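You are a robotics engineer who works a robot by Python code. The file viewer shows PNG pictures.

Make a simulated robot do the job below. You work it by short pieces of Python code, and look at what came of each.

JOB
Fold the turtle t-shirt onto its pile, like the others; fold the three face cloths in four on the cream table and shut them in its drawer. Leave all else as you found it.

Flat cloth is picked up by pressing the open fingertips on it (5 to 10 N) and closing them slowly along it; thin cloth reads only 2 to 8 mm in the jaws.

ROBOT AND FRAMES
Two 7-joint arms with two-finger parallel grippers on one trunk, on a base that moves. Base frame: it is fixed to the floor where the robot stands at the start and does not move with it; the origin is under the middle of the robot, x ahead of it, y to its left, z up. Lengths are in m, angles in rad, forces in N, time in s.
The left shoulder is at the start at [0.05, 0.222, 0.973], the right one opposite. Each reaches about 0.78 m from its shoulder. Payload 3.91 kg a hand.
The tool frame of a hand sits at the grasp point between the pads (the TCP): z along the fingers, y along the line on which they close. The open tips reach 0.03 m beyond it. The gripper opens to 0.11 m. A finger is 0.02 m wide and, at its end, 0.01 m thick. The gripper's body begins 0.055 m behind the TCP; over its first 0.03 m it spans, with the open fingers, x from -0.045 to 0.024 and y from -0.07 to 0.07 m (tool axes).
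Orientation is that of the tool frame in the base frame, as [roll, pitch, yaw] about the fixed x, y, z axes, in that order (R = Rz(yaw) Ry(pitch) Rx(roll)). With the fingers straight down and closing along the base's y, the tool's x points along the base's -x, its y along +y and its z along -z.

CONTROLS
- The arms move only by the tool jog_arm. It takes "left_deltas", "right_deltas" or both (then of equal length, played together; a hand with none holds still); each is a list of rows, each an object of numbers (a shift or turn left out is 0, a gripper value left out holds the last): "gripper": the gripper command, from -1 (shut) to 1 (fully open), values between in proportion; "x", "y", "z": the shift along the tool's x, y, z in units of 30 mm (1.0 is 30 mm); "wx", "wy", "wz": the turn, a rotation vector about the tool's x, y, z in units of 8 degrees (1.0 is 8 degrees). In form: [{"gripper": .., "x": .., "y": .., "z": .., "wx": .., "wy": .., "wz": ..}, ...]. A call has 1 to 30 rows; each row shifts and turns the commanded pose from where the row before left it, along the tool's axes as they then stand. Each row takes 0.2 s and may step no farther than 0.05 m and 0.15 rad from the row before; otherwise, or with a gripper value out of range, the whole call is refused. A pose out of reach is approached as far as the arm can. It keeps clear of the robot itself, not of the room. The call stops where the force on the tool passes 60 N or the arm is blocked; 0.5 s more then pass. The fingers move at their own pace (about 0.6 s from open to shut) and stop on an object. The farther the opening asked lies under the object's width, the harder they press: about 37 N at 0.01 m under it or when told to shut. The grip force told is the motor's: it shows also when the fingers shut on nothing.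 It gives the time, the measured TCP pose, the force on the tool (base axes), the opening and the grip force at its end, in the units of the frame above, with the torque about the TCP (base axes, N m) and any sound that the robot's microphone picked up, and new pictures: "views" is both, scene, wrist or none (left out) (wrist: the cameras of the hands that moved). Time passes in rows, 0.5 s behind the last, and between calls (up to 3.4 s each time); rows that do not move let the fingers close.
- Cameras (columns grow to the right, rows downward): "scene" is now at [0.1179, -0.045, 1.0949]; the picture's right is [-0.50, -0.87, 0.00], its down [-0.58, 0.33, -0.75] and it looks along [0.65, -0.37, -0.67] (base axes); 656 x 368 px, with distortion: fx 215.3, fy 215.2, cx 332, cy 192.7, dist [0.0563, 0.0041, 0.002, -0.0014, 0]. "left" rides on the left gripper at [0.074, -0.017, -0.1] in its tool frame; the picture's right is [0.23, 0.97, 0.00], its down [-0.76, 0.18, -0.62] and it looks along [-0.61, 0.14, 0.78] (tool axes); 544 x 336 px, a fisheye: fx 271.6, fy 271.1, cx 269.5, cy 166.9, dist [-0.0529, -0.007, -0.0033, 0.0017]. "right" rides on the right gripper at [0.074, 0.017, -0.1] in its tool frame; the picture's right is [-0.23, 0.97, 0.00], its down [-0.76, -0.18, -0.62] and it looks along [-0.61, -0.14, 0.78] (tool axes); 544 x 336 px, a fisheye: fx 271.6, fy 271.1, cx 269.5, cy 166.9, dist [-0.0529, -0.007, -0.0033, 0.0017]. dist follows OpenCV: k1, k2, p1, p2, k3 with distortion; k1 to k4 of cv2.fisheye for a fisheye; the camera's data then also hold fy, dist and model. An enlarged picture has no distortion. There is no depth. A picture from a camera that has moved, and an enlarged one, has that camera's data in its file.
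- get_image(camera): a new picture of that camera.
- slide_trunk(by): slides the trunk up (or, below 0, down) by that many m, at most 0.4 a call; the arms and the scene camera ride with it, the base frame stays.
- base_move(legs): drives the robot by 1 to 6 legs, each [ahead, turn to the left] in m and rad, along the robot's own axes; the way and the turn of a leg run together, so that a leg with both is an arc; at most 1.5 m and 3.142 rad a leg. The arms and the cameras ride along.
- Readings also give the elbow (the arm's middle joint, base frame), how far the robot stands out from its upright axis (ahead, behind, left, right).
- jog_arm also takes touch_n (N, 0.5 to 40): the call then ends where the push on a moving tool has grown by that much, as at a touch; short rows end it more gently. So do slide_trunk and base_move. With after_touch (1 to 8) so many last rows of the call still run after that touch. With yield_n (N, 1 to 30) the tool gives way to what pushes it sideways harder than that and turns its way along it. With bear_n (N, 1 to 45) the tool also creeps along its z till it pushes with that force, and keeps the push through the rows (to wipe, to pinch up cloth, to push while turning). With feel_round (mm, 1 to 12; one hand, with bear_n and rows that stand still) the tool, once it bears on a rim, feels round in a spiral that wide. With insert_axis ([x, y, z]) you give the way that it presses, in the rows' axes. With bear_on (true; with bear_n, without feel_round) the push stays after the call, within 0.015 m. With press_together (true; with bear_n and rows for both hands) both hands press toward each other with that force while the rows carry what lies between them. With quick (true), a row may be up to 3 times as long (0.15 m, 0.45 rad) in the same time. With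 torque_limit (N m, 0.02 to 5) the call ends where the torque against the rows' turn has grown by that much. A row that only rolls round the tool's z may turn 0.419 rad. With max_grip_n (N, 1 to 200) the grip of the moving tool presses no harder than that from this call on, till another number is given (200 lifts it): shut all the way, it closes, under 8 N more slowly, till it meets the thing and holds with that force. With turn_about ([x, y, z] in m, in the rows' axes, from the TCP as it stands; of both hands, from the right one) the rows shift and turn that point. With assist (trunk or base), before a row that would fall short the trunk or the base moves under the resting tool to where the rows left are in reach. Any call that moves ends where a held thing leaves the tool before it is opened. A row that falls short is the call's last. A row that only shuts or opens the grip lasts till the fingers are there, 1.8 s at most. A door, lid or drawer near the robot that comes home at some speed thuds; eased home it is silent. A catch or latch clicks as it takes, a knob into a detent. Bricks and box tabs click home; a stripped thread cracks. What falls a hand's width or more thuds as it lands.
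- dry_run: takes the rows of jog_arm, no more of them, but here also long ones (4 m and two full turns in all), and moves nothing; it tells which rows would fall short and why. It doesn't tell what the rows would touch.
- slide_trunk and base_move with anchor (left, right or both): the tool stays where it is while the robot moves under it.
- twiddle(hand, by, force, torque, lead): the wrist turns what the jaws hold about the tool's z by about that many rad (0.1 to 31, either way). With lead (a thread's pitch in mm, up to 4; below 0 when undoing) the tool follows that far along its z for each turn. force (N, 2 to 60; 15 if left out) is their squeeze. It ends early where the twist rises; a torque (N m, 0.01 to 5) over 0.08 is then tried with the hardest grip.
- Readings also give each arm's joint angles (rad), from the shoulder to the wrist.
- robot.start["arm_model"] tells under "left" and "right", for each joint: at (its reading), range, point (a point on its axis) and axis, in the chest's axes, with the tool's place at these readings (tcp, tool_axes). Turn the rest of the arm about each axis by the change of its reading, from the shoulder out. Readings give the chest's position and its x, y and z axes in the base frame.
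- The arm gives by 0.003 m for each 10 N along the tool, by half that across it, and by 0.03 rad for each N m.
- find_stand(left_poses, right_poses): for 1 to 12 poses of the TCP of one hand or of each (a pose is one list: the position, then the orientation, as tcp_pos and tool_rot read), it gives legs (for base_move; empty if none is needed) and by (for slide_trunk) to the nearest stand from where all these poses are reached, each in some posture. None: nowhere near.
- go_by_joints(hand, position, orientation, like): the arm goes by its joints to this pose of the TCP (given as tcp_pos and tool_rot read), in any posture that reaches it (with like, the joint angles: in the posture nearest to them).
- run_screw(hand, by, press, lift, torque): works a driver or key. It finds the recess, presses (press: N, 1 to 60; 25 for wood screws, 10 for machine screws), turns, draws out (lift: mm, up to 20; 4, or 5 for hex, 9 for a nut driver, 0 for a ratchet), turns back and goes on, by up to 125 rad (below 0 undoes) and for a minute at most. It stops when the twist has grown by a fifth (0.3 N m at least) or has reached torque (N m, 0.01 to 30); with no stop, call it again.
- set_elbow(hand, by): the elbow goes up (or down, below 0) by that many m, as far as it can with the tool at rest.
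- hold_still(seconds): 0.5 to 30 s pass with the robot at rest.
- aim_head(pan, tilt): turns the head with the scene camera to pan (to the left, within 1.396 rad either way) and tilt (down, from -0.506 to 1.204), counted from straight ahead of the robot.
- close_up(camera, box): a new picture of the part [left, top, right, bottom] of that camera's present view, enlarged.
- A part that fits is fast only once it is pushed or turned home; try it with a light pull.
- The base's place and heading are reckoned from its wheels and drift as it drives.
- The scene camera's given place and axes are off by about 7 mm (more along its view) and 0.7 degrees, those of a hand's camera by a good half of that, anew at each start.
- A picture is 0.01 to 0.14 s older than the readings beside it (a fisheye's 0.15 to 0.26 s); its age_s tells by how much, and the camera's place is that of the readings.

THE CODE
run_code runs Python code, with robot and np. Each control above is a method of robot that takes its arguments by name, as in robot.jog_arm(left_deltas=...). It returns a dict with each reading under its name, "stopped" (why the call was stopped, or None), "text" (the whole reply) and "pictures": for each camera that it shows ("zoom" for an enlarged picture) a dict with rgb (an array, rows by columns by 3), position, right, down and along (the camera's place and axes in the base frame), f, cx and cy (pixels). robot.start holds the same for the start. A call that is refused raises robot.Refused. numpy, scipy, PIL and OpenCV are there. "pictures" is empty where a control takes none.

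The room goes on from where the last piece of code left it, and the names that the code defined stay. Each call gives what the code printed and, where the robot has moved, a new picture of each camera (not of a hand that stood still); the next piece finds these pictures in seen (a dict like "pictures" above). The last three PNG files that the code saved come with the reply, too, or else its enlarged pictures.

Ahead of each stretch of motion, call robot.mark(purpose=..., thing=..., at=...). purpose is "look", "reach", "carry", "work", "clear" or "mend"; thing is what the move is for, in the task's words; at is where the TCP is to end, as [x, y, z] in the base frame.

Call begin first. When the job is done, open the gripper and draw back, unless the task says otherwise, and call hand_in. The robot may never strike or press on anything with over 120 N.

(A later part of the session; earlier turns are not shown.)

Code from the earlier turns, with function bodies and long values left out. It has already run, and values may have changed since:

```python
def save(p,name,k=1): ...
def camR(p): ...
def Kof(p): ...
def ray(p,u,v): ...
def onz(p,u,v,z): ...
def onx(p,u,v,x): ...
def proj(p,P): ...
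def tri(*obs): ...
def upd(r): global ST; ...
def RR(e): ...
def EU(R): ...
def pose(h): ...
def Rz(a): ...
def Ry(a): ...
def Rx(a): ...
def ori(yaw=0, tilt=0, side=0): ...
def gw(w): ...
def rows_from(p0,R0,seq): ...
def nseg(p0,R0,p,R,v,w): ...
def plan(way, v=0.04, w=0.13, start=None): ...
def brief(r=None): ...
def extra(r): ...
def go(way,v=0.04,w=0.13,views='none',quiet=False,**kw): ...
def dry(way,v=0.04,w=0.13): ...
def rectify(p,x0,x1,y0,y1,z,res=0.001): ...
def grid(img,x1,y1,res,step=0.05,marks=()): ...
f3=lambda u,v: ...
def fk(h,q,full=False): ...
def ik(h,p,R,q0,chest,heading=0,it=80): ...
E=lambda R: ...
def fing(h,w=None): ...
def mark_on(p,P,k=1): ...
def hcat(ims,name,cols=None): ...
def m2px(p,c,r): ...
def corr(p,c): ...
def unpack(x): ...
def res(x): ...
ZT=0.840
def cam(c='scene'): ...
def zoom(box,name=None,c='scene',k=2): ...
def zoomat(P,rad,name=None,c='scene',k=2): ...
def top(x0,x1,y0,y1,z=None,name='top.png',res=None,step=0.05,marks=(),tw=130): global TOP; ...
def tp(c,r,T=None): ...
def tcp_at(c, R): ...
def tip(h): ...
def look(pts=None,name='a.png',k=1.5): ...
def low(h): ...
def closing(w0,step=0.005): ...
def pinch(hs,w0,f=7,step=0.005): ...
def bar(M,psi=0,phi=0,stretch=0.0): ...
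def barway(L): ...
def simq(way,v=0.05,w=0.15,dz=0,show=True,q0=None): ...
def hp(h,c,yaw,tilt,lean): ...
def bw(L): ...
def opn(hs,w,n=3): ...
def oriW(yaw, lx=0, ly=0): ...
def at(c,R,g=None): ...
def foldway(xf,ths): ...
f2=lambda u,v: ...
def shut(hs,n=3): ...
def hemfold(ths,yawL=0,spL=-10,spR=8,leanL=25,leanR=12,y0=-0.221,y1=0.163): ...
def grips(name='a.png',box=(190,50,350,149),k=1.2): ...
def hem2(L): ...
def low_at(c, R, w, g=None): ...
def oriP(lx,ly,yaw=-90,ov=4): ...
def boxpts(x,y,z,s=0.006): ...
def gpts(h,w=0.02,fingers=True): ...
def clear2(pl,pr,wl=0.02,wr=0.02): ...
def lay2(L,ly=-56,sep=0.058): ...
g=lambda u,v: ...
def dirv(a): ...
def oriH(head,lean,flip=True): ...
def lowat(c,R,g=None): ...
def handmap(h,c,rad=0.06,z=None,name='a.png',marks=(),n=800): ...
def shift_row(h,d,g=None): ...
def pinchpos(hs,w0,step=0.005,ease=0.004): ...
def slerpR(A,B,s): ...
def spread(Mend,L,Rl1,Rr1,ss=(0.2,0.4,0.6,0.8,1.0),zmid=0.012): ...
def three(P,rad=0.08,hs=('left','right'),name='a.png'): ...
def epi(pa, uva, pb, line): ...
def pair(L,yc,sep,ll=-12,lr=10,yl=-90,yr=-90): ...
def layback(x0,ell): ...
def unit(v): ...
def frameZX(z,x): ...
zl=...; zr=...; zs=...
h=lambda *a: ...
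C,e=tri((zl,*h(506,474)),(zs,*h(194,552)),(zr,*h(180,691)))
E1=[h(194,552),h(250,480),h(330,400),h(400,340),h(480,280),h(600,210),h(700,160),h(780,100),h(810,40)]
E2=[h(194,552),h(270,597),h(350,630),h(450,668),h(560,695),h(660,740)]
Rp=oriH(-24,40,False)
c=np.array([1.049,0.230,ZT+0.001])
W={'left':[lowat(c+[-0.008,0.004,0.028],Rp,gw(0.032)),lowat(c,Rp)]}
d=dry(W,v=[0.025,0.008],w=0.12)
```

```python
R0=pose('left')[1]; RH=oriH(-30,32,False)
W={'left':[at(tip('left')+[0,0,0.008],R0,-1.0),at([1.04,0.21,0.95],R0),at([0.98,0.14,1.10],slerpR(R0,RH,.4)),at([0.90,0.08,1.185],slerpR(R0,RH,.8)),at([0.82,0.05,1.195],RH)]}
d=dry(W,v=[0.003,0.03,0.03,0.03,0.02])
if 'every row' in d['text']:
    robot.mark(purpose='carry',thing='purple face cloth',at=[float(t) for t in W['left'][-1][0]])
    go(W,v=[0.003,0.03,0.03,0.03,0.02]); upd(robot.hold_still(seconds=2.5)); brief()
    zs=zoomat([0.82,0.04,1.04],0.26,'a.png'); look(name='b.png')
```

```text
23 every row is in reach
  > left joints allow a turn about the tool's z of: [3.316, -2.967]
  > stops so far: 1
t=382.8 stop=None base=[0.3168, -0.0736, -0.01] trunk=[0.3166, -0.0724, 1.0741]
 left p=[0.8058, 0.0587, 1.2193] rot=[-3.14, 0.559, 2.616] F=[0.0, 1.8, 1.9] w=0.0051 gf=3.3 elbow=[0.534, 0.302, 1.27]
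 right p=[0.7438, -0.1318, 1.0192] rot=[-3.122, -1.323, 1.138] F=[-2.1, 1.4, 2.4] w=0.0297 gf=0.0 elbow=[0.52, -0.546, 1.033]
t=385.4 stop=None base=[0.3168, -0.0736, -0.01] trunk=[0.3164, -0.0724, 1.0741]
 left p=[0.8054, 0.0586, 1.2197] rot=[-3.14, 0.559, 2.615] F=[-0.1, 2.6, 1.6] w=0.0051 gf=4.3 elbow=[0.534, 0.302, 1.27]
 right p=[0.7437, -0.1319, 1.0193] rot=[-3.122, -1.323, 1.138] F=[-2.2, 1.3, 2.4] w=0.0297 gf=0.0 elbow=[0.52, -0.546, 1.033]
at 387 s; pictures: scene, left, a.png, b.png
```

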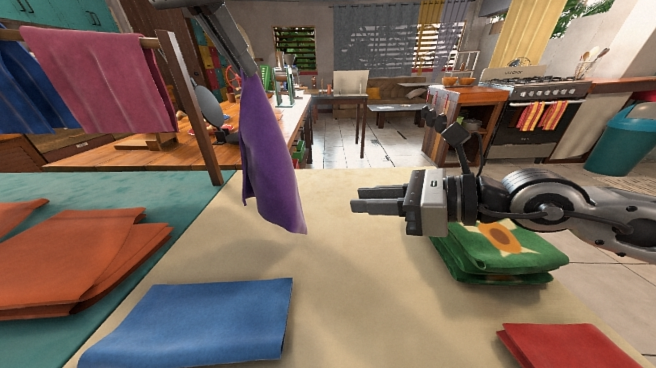

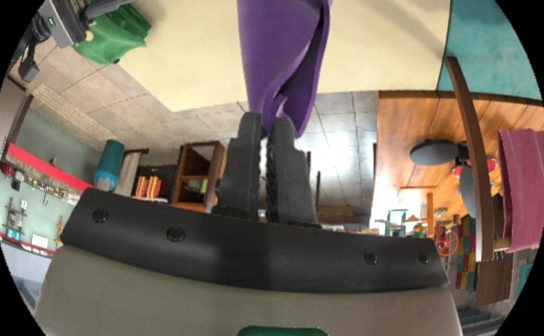

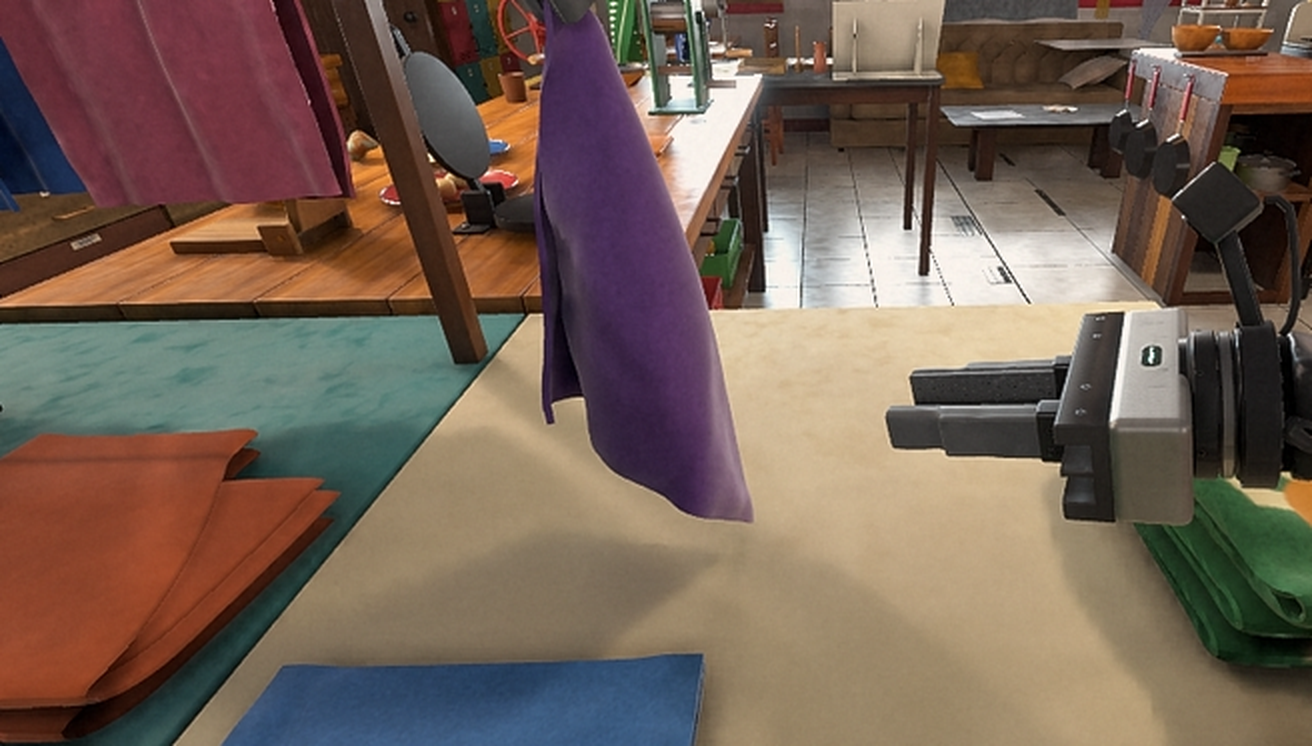

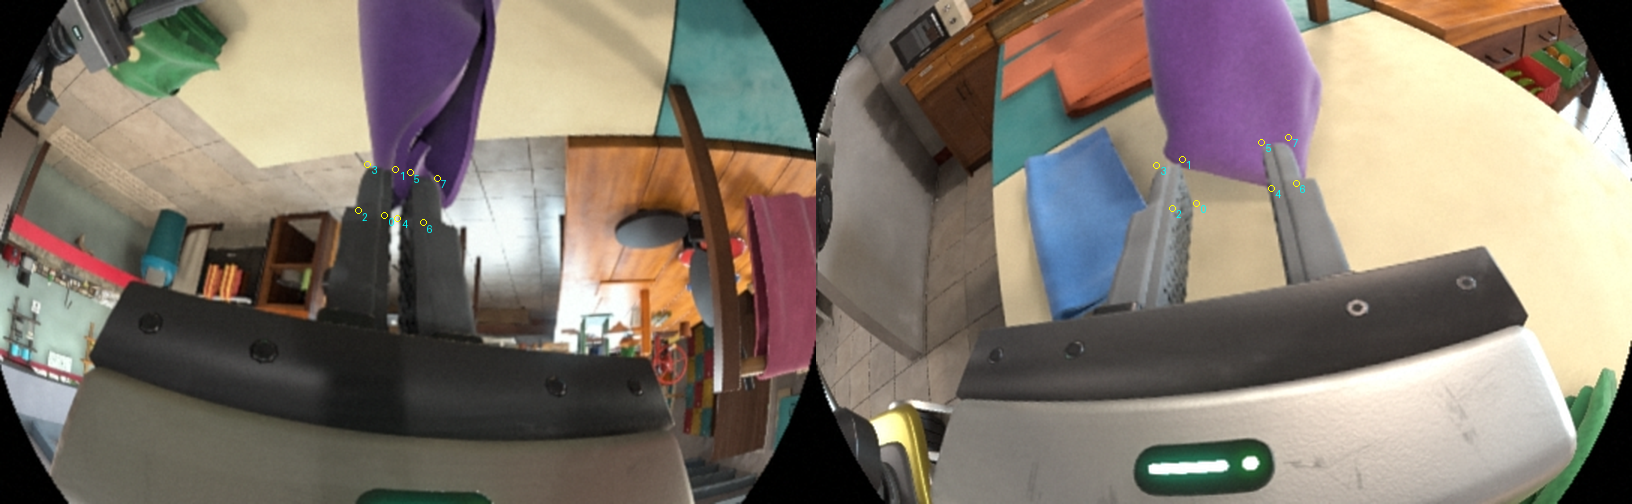

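```python
o,dd=ray(zs,548/2,422/2); ts=np.arange(0.3,0.6,0.01); T0=tip('left')
for t in ts[5:22:2]: P=o+t*dd; print(np.round(P,3),round(np.linalg.norm(P-T0),3))
print(tri((zs,752/2,520/2),(cam('right'),(1292-816)/1.5,190/1.5)))
z1=zoomat([0.8,0.07,1.0],0.08,'a.png'); save(zoom([200,0,400,140],c='left'),'b.png',1.6)
```

```text
[0.724 0.064 1.028] 0.192
[0.74  0.072 1.017] 0.195
[0.755 0.079 1.007] 0.2
[0.77  0.087 0.997] 0.207
[0.786 0.095 0.986] 0.215
[0.801 0.102 0.976] 0.225
[0.816 0.11  0.966] 0.236
[0.832 0.117 0.955] 0.248
[0.847 0.125 0.945] 0.261
(array([ 0.8338, -0.0095,  0.8684]), [0.002, 0.002])
at 389 s; pictures: a.png, b.png
```

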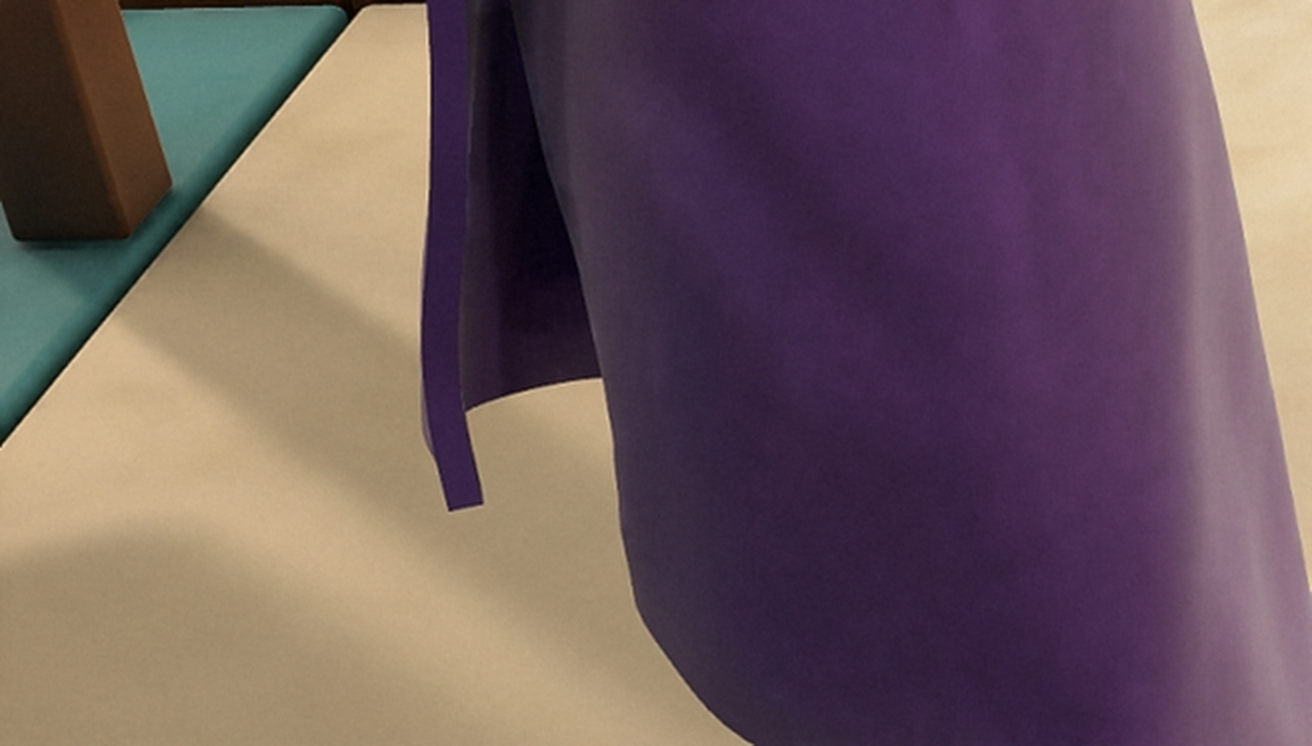

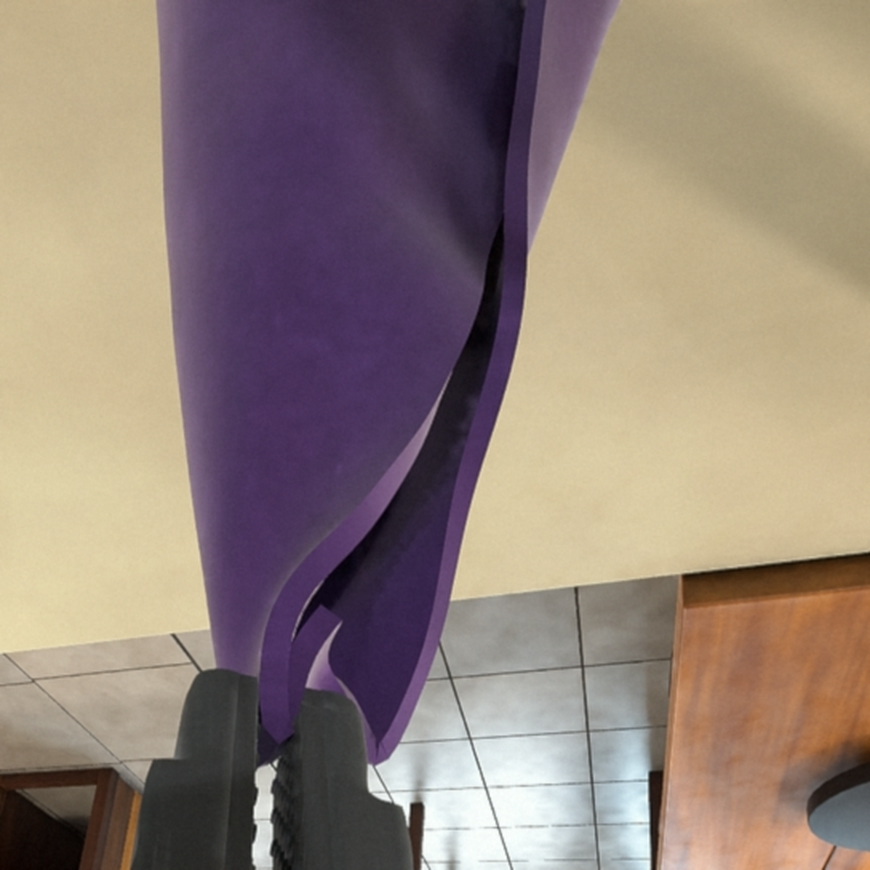

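```python
RH2=Rz(30)@RH; T=np.array([0.84,0.0,1.195]); Cp=T+Rz(30)@np.array([-0.045,0.039,-0.201]); RR2=oriH(57,76,True)
W={'left':[at(T,RH2)],'right':[at(Cp-RR2[:,2]*0.06+[-0.004,0.003,0.011],RR2,gw(0.022))]}
d=dry(W,v=0.012,w=0.07); print(Cp,clear2(W['left'][-1],W['right'][-1]))
if 'every row' in d['text']:
    robot.mark(purpose='reach',thing='second corner of the purple face cloth',at=[float(t) for t in W['right'][-1][0]])
    go(W,v=0.012,w=0.07); upd(robot.hold_still(seconds=3)); brief()
    Z=three(Cp+[0.01,0.01,0.005],0.055)
```

```text
8 every row is in reach
[0.7815 0.0113 0.994 ] (0.1142, 1.243, 0.996)
  > left joints allow a turn about the tool's z of: [3.84, -2.269]
  > right joints allow a turn about the tool's z of: [3.142, -4.363]
  > stops so far: 1
t=390.8 stop=None base=[0.3168, -0.0736, -0.01] trunk=[0.3164, -0.0723, 1.0745]
 left p=[0.8238, 0.0003, 1.2198] rot=[-3.142, 0.564, -3.138] F=[-1.5, 2.4, 1.3] w=0.0051 gf=4.4 elbow=[0.546, 0.216, 1.306]
 right p=[0.7306, -0.0592, 1.0266] rot=[3.131, -1.326, 1.007] F=[-0.9, 1.3, 3.6] w=0.0216 gf=0.1 elbow=[0.577, -0.487, 0.994]
t=393.9 stop=None base=[0.3168, -0.0736, -0.01] trunk=[0.3164, -0.0725, 1.0745]
 left p=[0.8239, -0.0002, 1.2201] rot=[3.142, 0.564, -3.142] F=[-0.8, 0.9, 0.9] w=0.0051 gf=3.8 elbow=[0.546, 0.216, 1.306]
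 right p=[0.7305, -0.0592, 1.0266] rot=[3.131, -1.326, 1.009] F=[-0.9, 1.2, 3.5] w=0.0216 gf=0.0 elbow=[0.577, -0.487, 0.994]
left -23 is not a number from 0 to 336
at 395 s; pictures: scene, right, left, a.png
```

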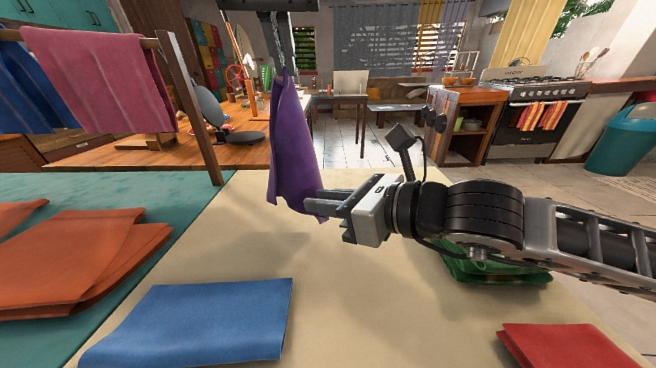

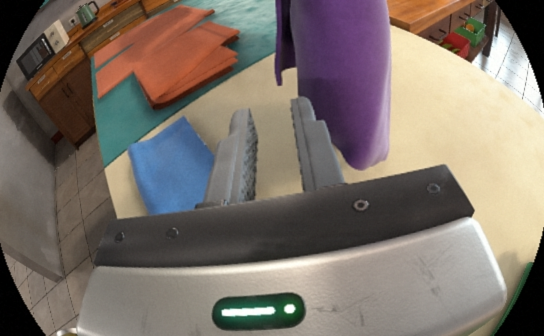

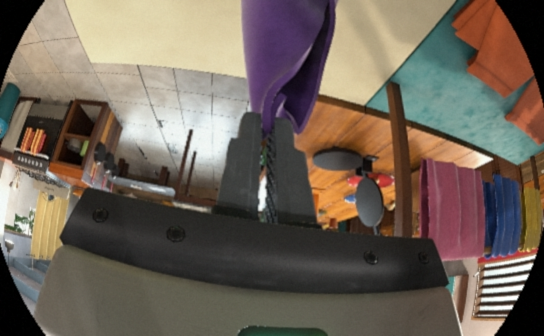

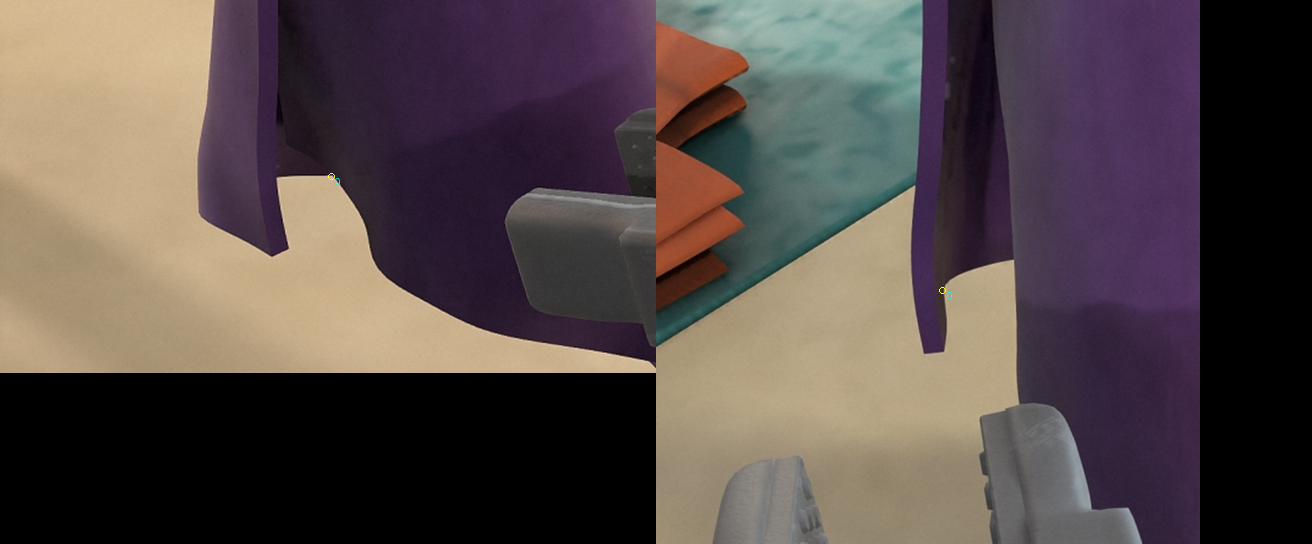

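```python
C,e=tri((Z['scene'],280,252),(Z['right'],934-656,352)); print(C,e)
for uv in[(250,243),(225,229),(200,215)]:
    print('lower',epi(Z['scene'],uv,Z['right'],[(270,352),(272,320),(280,295),(300,275),(355,260)]), epi(Z['scene'],uv,Z['right'],[(268,352),(258,300),(255,250),(258,200)]))
for uv in[(270,205),(266,130),(268,40)]:
    print('upper',epi(Z['scene'],uv,Z['right'],[(278,352),(268,300),(266,250),(272,150),(278,10)]))
p=Z['right']
for v in (380,340,300,250):
    o,dd=ray(p,1017-656,v); t=((C-o)@dirv(57))/(dd@dirv(57)); print(np.round(o+t*dd,4),round((o+t*dd-C)@dirv(-33),4))
print(tip('right'))
```

```text
[0.7953 0.0354 0.9771] [0.0006, 0.0006]
lower (array([0.7996, 0.043 , 0.9772]), np.float64(0.4)) (array([0.7972, 0.0422, 0.9788]), np.float64(0.5))
lower (array([0.807 , 0.0503, 0.976 ]), np.float64(0.6)) (array([0.8006, 0.0481, 0.9803]), np.float64(0.6))
lower (array([0.828 , 0.0626, 0.9661]), np.float64(0.2)) (array([0.8055, 0.0546, 0.9807]), np.float64(0.3))
upper (array([0.7964, 0.0363, 0.9889]), np.float64(0.2))
upper (array([0.8   , 0.0356, 1.0051]), np.float64(0.1))
upper (array([0.8041, 0.0333, 1.024 ]), np.float64(0.2))
[0.8082 0.027  0.9651] 0.0154
[0.8093 0.0263 0.9748] 0.0167
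[0.8103 0.0257 0.9838] 0.0179
[0.8115 0.0249 0.9944] 0.0193
[ 0.7463 -0.0347  1.0193]
at 395 s; pictures: none, as the robot has not moved
```

```python
el=unit(list(dirv(54)[:2])+[-0.15]); nr=dirv(-36); RR3=frameZX(el,np.array([0,0,1])+0.12*nr)
G=C+0.0195*el+0.0135*RR3[:,0]-0.0045*nr
W={'right':[at(G-el*0.04,RR3),at(G,RR3)]}
d=dry(W,v=[0.02,0.015],w=0.1); print(clear2(pose('left'),W['right'][-1]))
if 'every row' in d['text']:
    go(W,v=[0.02,0.015],w=0.1); Z=three(G,0.035,hs=('right',))
```

```text
7 every row is in reach
(0.105, 1.242, 0.948)
  > right joints allow a turn about the tool's z of: [2.269, -4.014]
  > stops so far: 1
t=396.8 stop=None base=[0.3168, -0.0736, -0.01] trunk=[0.3164, -0.0725, 1.0746]
 left p=[0.8239, -0.0002, 1.2201] rot=[3.142, 0.564, -3.142] F=[-1.5, 1.1, 0.6] w=0.0051 gf=3.7 elbow=[0.546, 0.216, 1.306]
 right p=[0.7879, 0.0308, 0.9925] rot=[-2.445, -1.384, 0.23] F=[-3.1, 1.8, 2.6] w=0.0216 gf=0.0 elbow=[0.607, -0.385, 0.928]
at 397 s; pictures: scene, right, a.png
```

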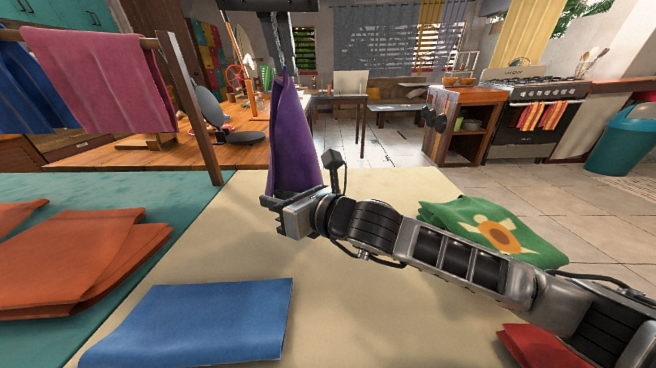

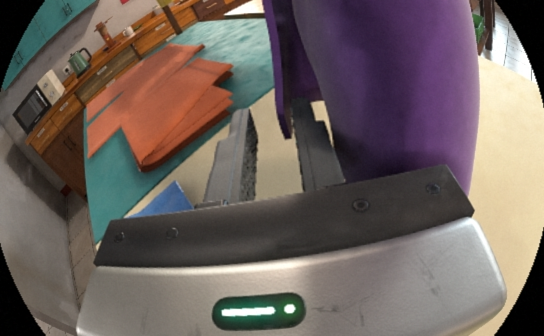

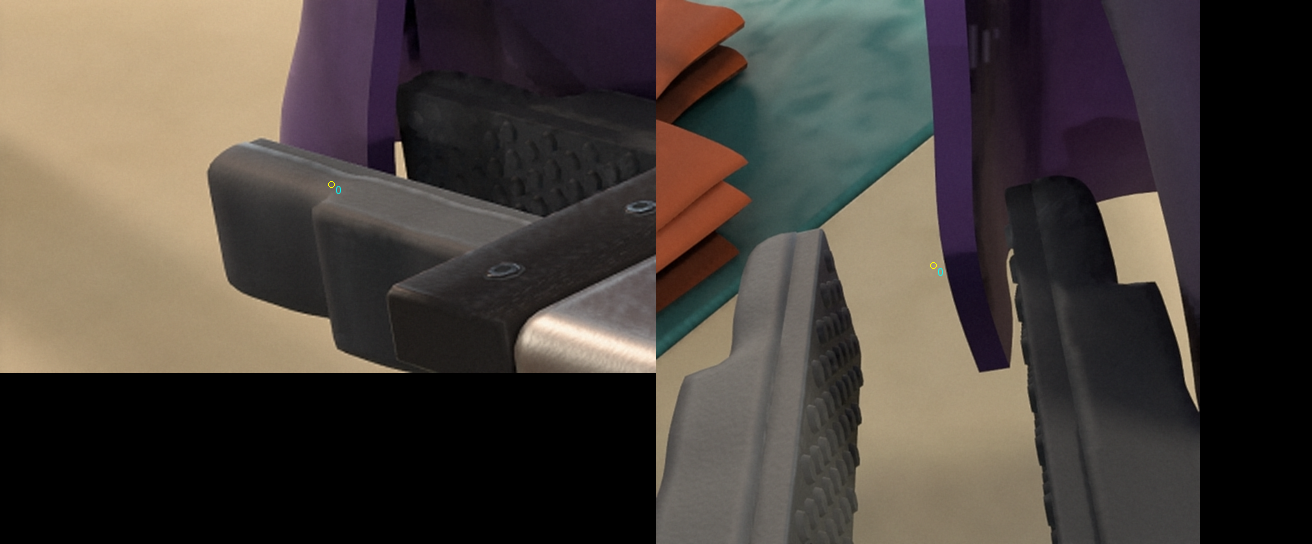

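```python
shut(['right'],3); upd(robot.set_elbow(hand='right',by=0.15)); brief()
Rl0=pose('left')[1]; Rr0=pose('right')[1]
RRh=Rz(-76)@oriW(-90,21,-6); RLp=oriH(-50,78,False); Th=[0.77,-0.155,1.195]
W={'left':[at([0.83,0.11,1.19],slerpR(Rl0,RLp,.3)),at([0.81,0.08,1.13],slerpR(Rl0,RLp,.6)),at([0.785,-0.015,1.06],slerpR(Rl0,RLp,.85)),at([0.782,-0.011,1.056],slerpR(Rl0,RLp,.87),gw(0.03)),at([0.742,-0.02,1.015],RLp)],
   'right':[at([0.805,-0.025,1.06],slerpR(Rr0,RRh,.25)),at([0.79,-0.11,1.16],slerpR(Rr0,RRh,.65)),at(Th,RRh),at(Th,RRh),at(Th,RRh)]}
for a,b in zip(W['left'],W['right']): print(np.round(np.linalg.norm(a[0]+a[1][:,2]*.03-b[0]-b[1][:,2]*.03),3),clear2(a,b))
print(np.linalg.norm(tip('left')-tip('right')))
V=[0.03,0.03,0.03,0.0025,0.02]; d=dry(W,v=V,w=0.11); simq(W)
```

```text
t=398.9 stop=None base=[0.3168, -0.0735, -0.01] trunk=[0.3165, -0.0724, 1.0738]
 left p=[0.8241, 0.0, 1.2199] rot=[3.142, 0.564, -3.142] F=[-0.6, 2.2, 1.1] w=0.0051 gf=3.6 elbow=[0.546, 0.215, 1.305]
 right p=[0.788, 0.0311, 0.9922] rot=[-2.442, -1.384, 0.229] F=[-3.3, 1.4, 3.6] w=0.0024 gf=37.0 elbow=[0.618, -0.396, 0.956]
0.189 (0.1337, 1.199, 1.059)
0.193 (0.0989, 1.1, 1.215)
0.195 (0.1327, 0.999, 1.246)
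0.201 (0.1407, 0.993, 1.246)
0.227 (0.1941, 0.938, 1.246)
0.21659206372798837
24 every row is in reach
left 0 [ 2.55  0.48 -1.96  1.48  1.94 -1.33  0.86] 0.0001
left 3 [ 2.55  0.9  -1.95  1.81  1.81 -1.09  0.67] 0.0
left 6 [ 2.49  1.05 -1.97  2.03  1.67 -0.85  0.66] 0.0
left 9 [ 2.38  1.09 -2.02  2.21  1.36 -0.61  0.83] 0.0001
left 12 [ 2.12  1.03 -1.95  2.31  0.75 -0.5   1.24] 0.0001
left 15 [ 1.77  1.17 -1.84  2.45  0.23 -0.42  1.39] 0.0001
right 0 [ 1.3   0.46 -1.29  2.02 -2.61  0.8   1.02] 0.0001
right 3 [ 1.72  0.49 -1.24  1.92 -1.92  1.25  0.9 ] 0.0001
right 6 [ 1.99  0.35 -1.24  1.55 -1.56  1.7   0.77] 0.0001
right 9 [ 2.24  0.17 -1.5   1.13 -1.31  1.96  0.62] 0.0001
right 12 [ 2.59 -0.21 -2.55  0.77 -0.5   1.97  0.19] 0.0086
right 15 [ 2.59 -0.21 -2.55  0.77 -0.5   1.97  0.19] 0.0086
at 399 s; pictures: scene, right
```

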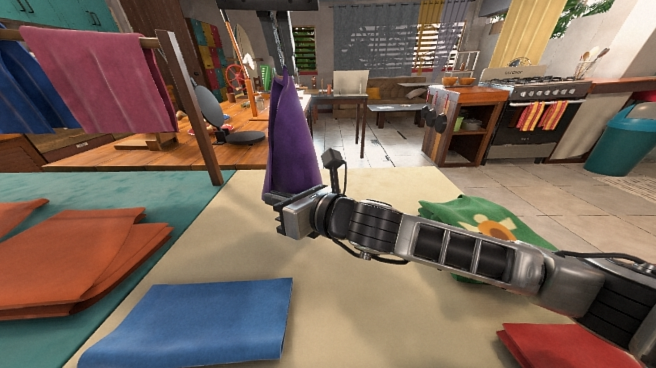

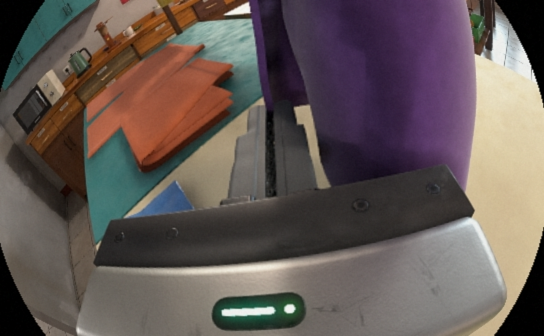

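```python
RRh=Ry(-8)@Rz(-74)@oriW(-90,19,-6); RLp=oriH(-50,76,False); Th=[0.785,-0.155,1.195]
W={'left':[at([0.83,0.11,1.19],slerpR(Rl0,RLp,.3)),at([0.815,0.08,1.13],slerpR(Rl0,RLp,.6)),at([0.795,-0.015,1.06],slerpR(Rl0,RLp,.85)),at([0.792,-0.011,1.056],slerpR(Rl0,RLp,.87),gw(0.03)),at([0.758,-0.022,1.015],RLp)],
   'right':[at([0.805,-0.025,1.06],slerpR(Rr0,RRh,.25)),at([0.795,-0.11,1.16],slerpR(Rr0,RRh,.65)),at(Th,RRh),at(Th,RRh),at(Th,RRh)]}
d=dry(W,v=V,w=0.11); e=simq(W,show=False); print(e)
if 'every row' in d['text']:
    robot.mark(purpose='work',thing='hand the purple face cloth over to a flat grip',at=[float(t) for t in W['right'][-1][0]])
    go(W,v=V,w=0.11); upd(robot.hold_still(seconds=3)); brief()
    zs=zoomat([0.785,-0.13,1.04],0.26,'a.png'); look(name='b.png')
```

```text
23 every row is in reach
0.00024869111349560044
  > left joints allow a turn about the tool's z of: [5.236, -3.316]
  > right joints allow a turn about the tool's z of: [2.793, -3.316]
  > stops so far: 1
t=405.2 stop=None base=[0.3168, -0.0736, -0.01] trunk=[0.3164, -0.0725, 1.0745]
 left p=[0.7385, 0.0008, 1.0236] rot=[-3.126, 1.323, 2.285] F=[-1.7, 0.4, 4.5] w=0.0302 gf=0.0 elbow=[0.514, 0.409, 1.102]
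 right p=[0.7817, -0.145, 1.223] rot=[2.772, -0.031, 0.274] F=[-3.0, 0.7, -0.7] w=0.0024 gf=36.9 elbow=[0.558, -0.262, 1.298]
t=408.3 stop=None base=[0.3168, -0.0736, -0.01] trunk=[0.3164, -0.0725, 1.0745]
 left p=[0.7385, 0.0008, 1.0236] rot=[-3.124, 1.321, 2.286] F=[-1.8, 0.6, 4.4] w=0.0302 gf=0.0 elbow=[0.514, 0.409, 1.102]
 right p=[0.7817, -0.1449, 1.223] rot=[2.772, -0.031, 0.274] F=[-2.9, 0.6, -0.8] w=0.0024 gf=37.4 elbow=[0.558, -0.262, 1.298]
at 410 s; pictures: scene, right, left, a.png, b.png
```

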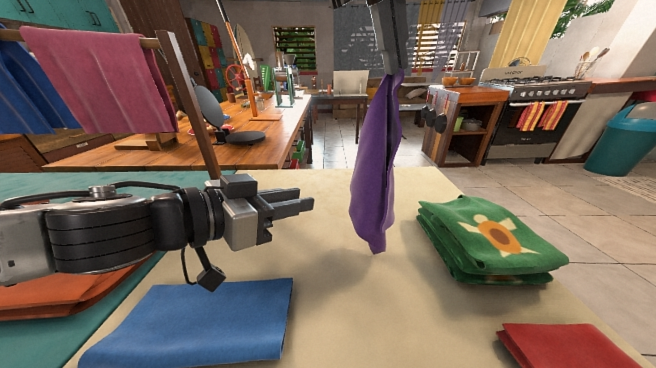

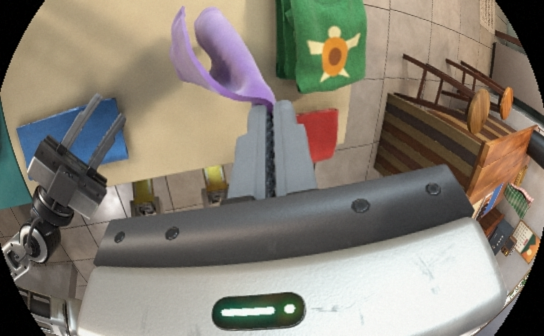

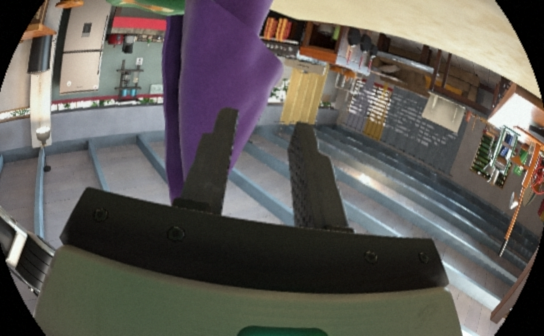

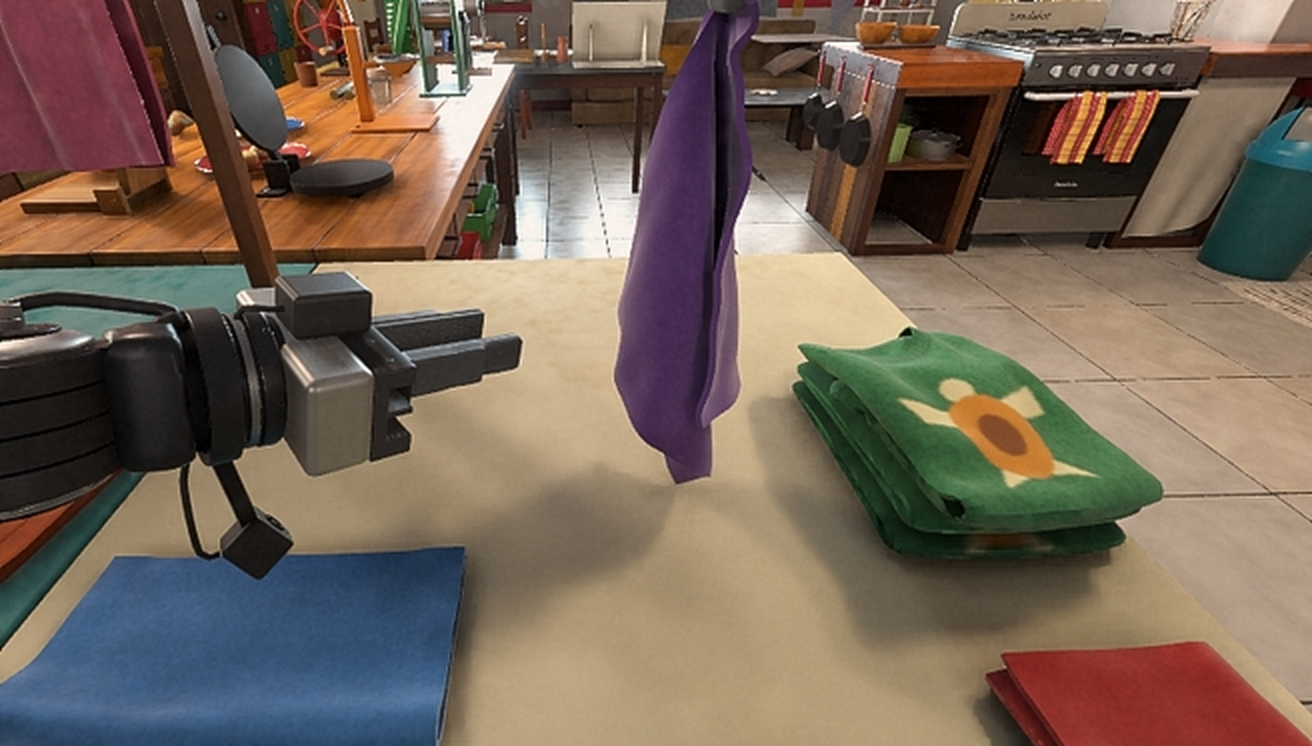

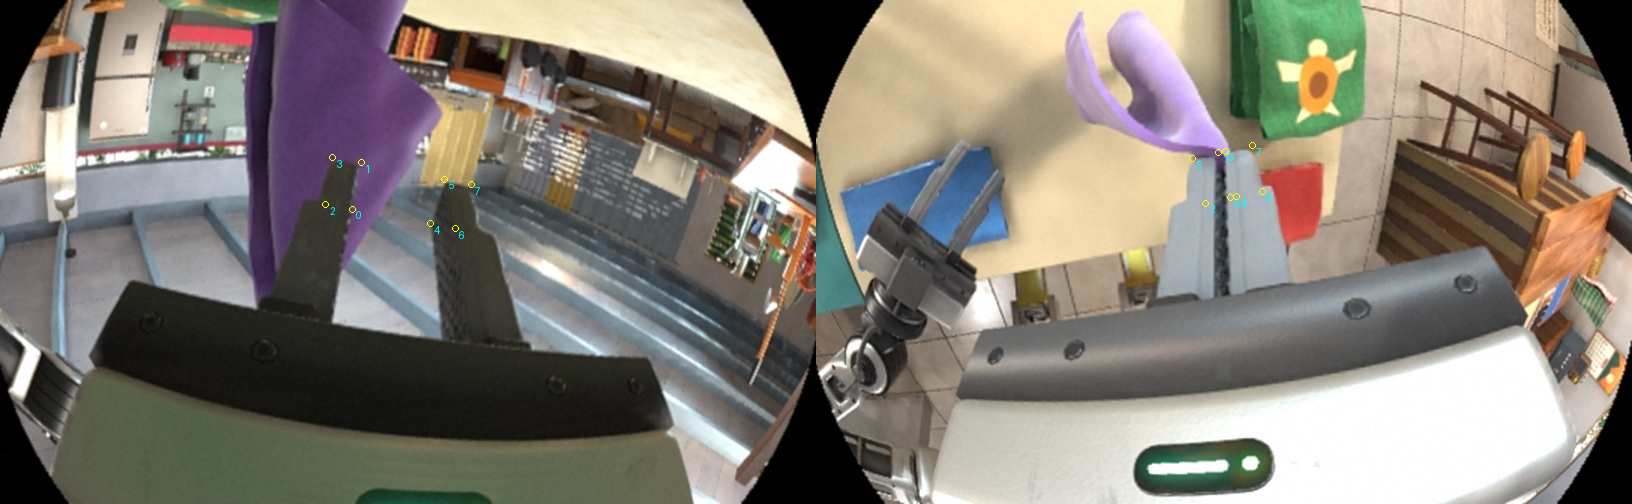

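```python
zr=zoom([140,0,300,130],c='right'); zl=zoom([170,0,330,120],c='left'); zs=zoomat([0.82,-0.13,1.02],0.1)
hcat([mark_on(z,[[0,0,0]]) for z in(zs,zl,zr)],'a.png'); print(tip('right'))
```

```text
[ 0.7855 -0.1551  1.195 ]
at 410 s; pictures: a.png
```

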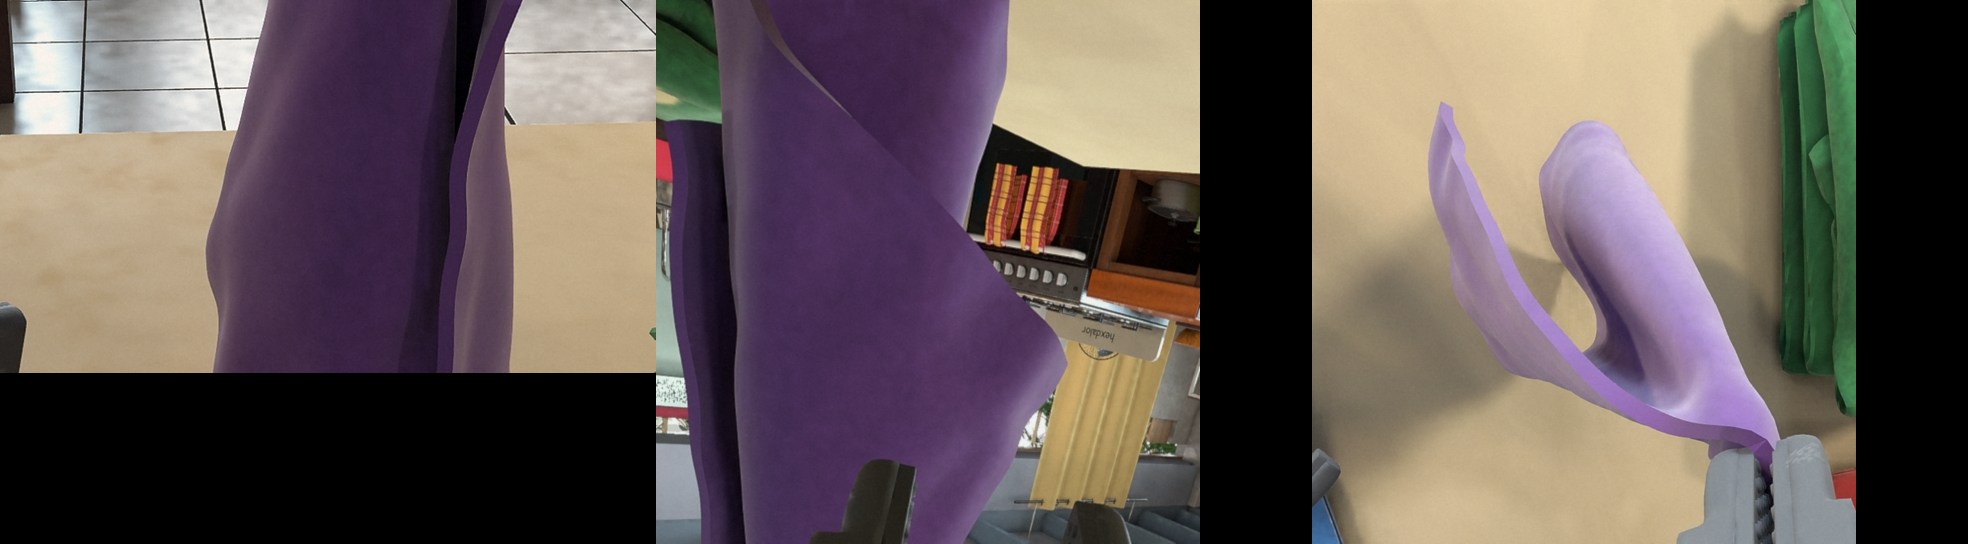

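```python
C,e=tri((zl,1066-656,368),(zr,1445-1312,103)); print(C,e,np.linalg.norm(C-tip('right')))
LE=[(1440-1312,105),(1428-1312,170),(1440-1312,220),(1452-1312,280),(1480-1312,335),(1505-1312,372),(1560-1312,385)]
for uv in[(1040,320),(1000,275),(940,205),(860,120)]: print('lower',epi(zl,(uv[0]-656,uv[1]),zr,LE))
UE=[(1447-1312,105),(1458-1312,150),(1490-1312,220),(1530-1312,290),(1590-1312,365),(1660-1312,420),(1760-1312,440)]
for uv in[(1045,395),(1015,445),(990,490),(965,540)]: print('upper',epi(zl,(uv[0]-656,uv[1]),zr,UE))
zs2=zoomat([0.785,-0.13,1.04],0.26); print(tri((zs2,703/2,428/2),(zl,668-656,122)))
```

```text
[ 0.8623 -0.1035  0.9929] [0.0019, 0.0019] 0.22237241841565034
lower (array([ 0.8369, -0.0944,  0.9794]), np.float64(0.3))
lower (array([ 0.8166, -0.0948,  0.9701]), np.float64(0.1))
lower (array([ 0.7922, -0.0965,  0.9578]), np.float64(0.3))
lower (array([ 0.7698, -0.1035,  0.9454]), np.float64(0.2))
upper (array([ 0.8597, -0.1052,  1.0034]), np.float64(0.4))
upper (array([ 0.8509, -0.1058,  1.0219]), np.float64(0.5))
upper (array([ 0.8441, -0.1065,  1.0388]), np.float64(0.6))
upper (array([ 0.8382, -0.1077,  1.0582]), np.float64(0.2))
(array([ 0.7441, -0.1543,  0.9531]), [0.0014, 0.0014])
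at 410 s; pictures: 798_zoom.png
```

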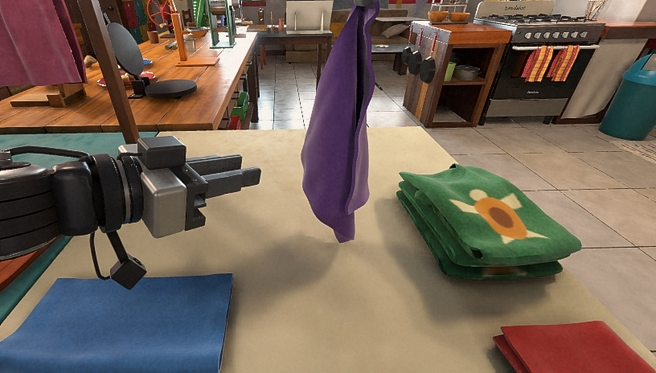

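```python
Rr0=pose('right')[1]; Rl0=pose('left')[1]; rot=128
RR4=Ry(-8)@Rz(rot)@Rr0; T=np.array([0.835,-0.10,1.195]); T0=tip('right'); Cp=T+Rz(rot)@np.array([0.077,0.052,-0.202]); RL=oriH(-60,72,False)
Lp=Cp-RL[:,2]*0.06+[0,0,0.011]
W={'right':[at((T+T0)/2,Ry(-4)@Rz(rot/2)@Rr0),at(T,RR4)],'left':[at(Lp+[0,0.01,0],slerpR(Rl0,RL,.8)),at(Lp,RL)]}
d=dry(W,v=0.03,w=0.11); print(Cp,simq(W,show=False),clear2(W['left'][-1],W['right'][-1]))
if 'every row' in d['text']:
    robot.mark(purpose='reach',thing='second corner of the purple face cloth',at=[float(t) for t in W['left'][-1][0]])
    go(W,v=0.03,w=0.11); upd(robot.hold_still(seconds=3)); brief()
    Z=three(Cp+[0.01,-0.01,0.005],0.06)
```

```text
22 every row is in reach
[ 0.7466 -0.0713  0.993 ] 0.00012743317584438456 (0.1965, 0.96, 1.239)
  > left joints allow a turn about the tool's z of: [5.411, -2.618]
  > right joints allow a turn about the tool's z of: [5.061, -1.396]
  > stops so far: 1
t=415.2 stop=None base=[0.3168, -0.0735, -0.01] trunk=[0.3164, -0.0724, 1.0743]
 left p=[0.7032, 0.0028, 1.0318] rot=[-3.126, 1.26, 2.114] F=[-2.3, 1.0, 4.2] w=0.0302 gf=0.1 elbow=[0.488, 0.413, 1.148]
 right p=[0.8257, -0.11, 1.222] rot=[2.695, 0.075, 2.51] F=[-2.5, 0.7, 1.3] w=0.0024 gf=37.1 elbow=[0.592, -0.354, 1.256]
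t=418.3 stop=None base=[0.3168, -0.0736, -0.01] trunk=[0.3164, -0.0725, 1.0743]
 left p=[0.7031, 0.0026, 1.0318] rot=[-3.126, 1.258, 2.112] F=[-2.4, 1.1, 4.1] w=0.0302 gf=0.0 elbow=[0.488, 0.413, 1.148]
 right p=[0.8257, -0.1099, 1.2219] rot=[2.695, 0.077, 2.506] F=[-2.5, 0.6, 1.3] w=0.0024 gf=36.9 elbow=[0.592, -0.354, 1.256]
at 418 s; pictures: scene, right, left, a.png
```

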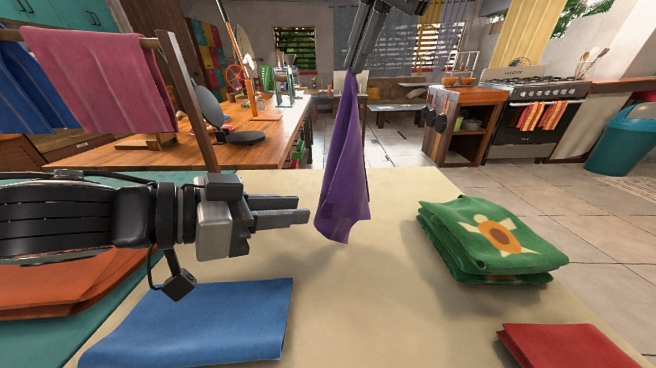

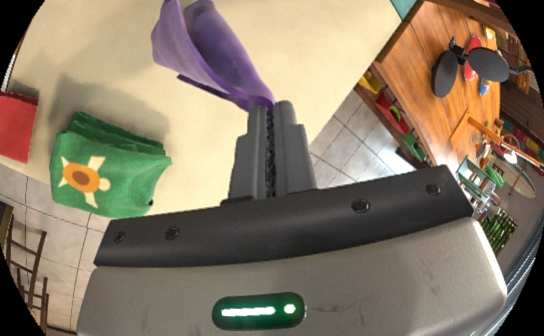

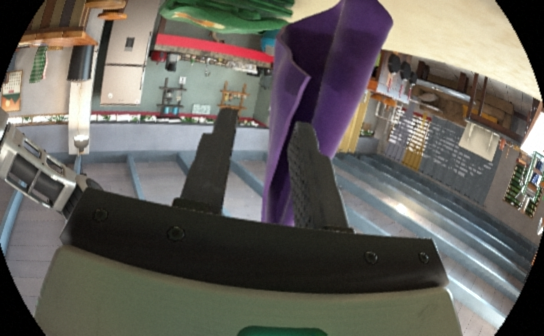

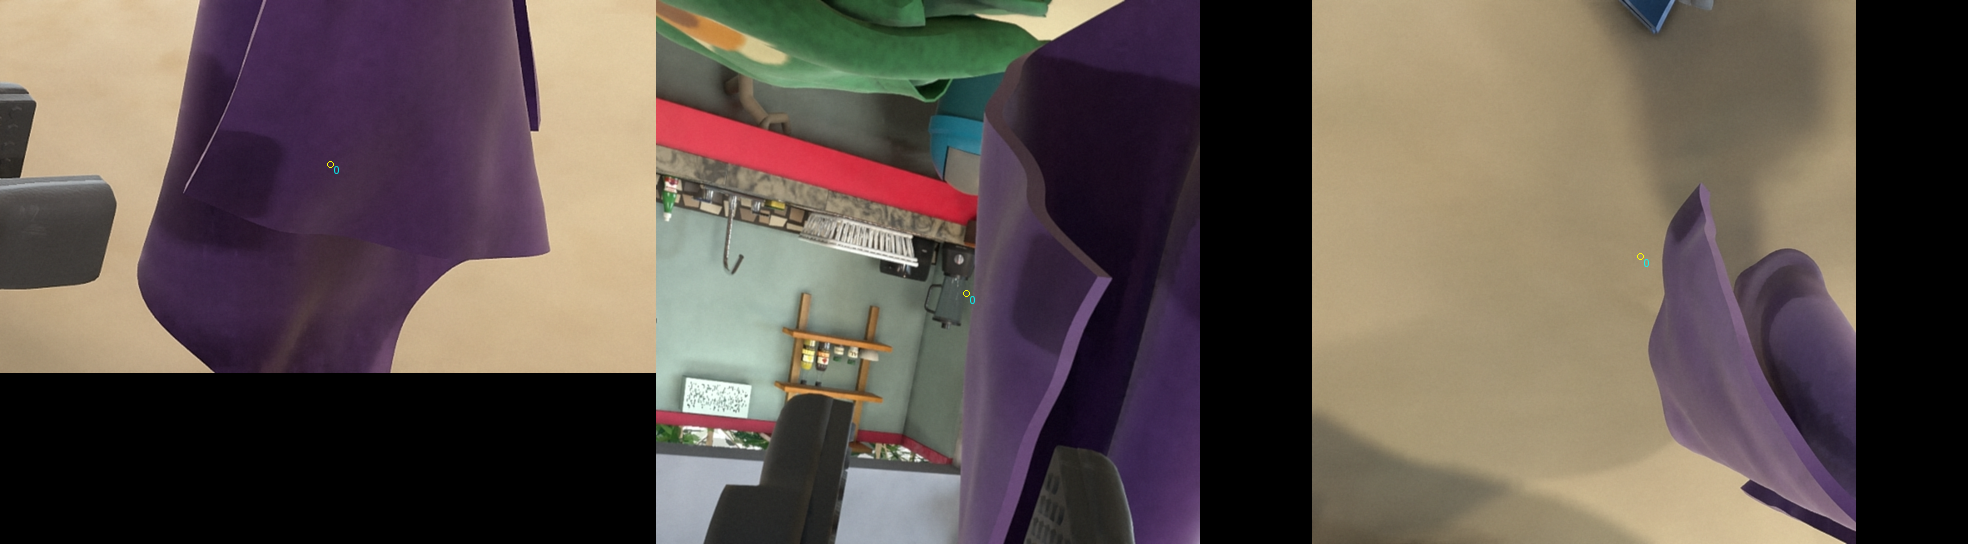

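```python
C,e=tri((Z['scene'],185,191),(Z['left'],1105-656,278),(Z['right'],1702-1312,186)); print(C,e)
LL=[(1105-656,278),(1065-656,243),(1037-656,205),(1030-656,165),(995-656,120),(1005-656,75)]
for uv in[(230,212),(280,231),(340,238),(420,253)]: print('lower',epi(Z['scene'],uv,Z['left'],LL))
UL=[(1105-656,278),(1078-656,325),(1060-656,385),(1025-656,450),(1000-656,540)]
for uv in[(205,150),(228,100),(250,40)]: print('upper',epi(Z['scene'],uv,Z['left'],UL))
print(tip('left'))
```

```text
[ 0.7634 -0.0459  0.9876] [0.0016, 0.0012, 0.0015]
lower (array([ 0.7582, -0.0571,  0.983 ]), np.float64(1.0))
lower (array([ 0.7599, -0.0693,  0.9757]), np.float64(0.8))
lower (array([ 0.7664, -0.0845,  0.9683]), np.float64(0.5))
lower (array([ 0.7715, -0.1055,  0.9591]), np.float64(0.5))
upper (array([ 0.7643, -0.0513,  0.9972]), np.float64(0.2))
upper (array([ 0.7686, -0.0572,  1.0087]), np.float64(0.5))
upper (array([ 0.7689, -0.0628,  1.0253]), np.float64(0.6))
[ 0.7174 -0.0221  1.0226]
at 418 s; pictures: none, as the robot has not moved
```

```python
el=unit(list(dirv(-84)[:2])+[-0.46]); RL3=frameZX(el,-np.array([0.2,-0.46,0.86])); upv=-RL3[:,0]
G=C+0.019*el+0.0125*upv-np.array([0.002,0,0])
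W={'left':[at(G-el*0.042,RL3),at(G,RL3)]}
d=dry(W,v=[0.015,0.015],w=0.1); print(clear2(W['left'][-1],pose('right')))
if 'every row' in d['text']:
    go(W,v=[0.015,0.015],w=0.1); Z=three(G,0.035)
```

```text
8 every row is in reach
(0.1627, 0.947, 1.239)
  > left joints allow a turn about the tool's z of: [5.76, -1.745]
  > stops so far: 1
t=420.4 stop=None base=[0.3168, -0.0736, -0.01] trunk=[0.3164, -0.0726, 1.0744]
 left p=[0.7632, -0.0412, 1.004] rot=[-2.834, 1.112, 2.021] F=[-2.5, 1.5, 2.7] w=0.0302 gf=0.1 elbow=[0.571, 0.333, 1.195]
 right p=[0.8258, -0.1094, 1.222] rot=[2.693, 0.077, 2.506] F=[-2.9, 0.9, 0.1] w=0.0024 gf=36.5 elbow=[0.59, -0.353, 1.26]
at 421 s; pictures: scene, left, a.png
```

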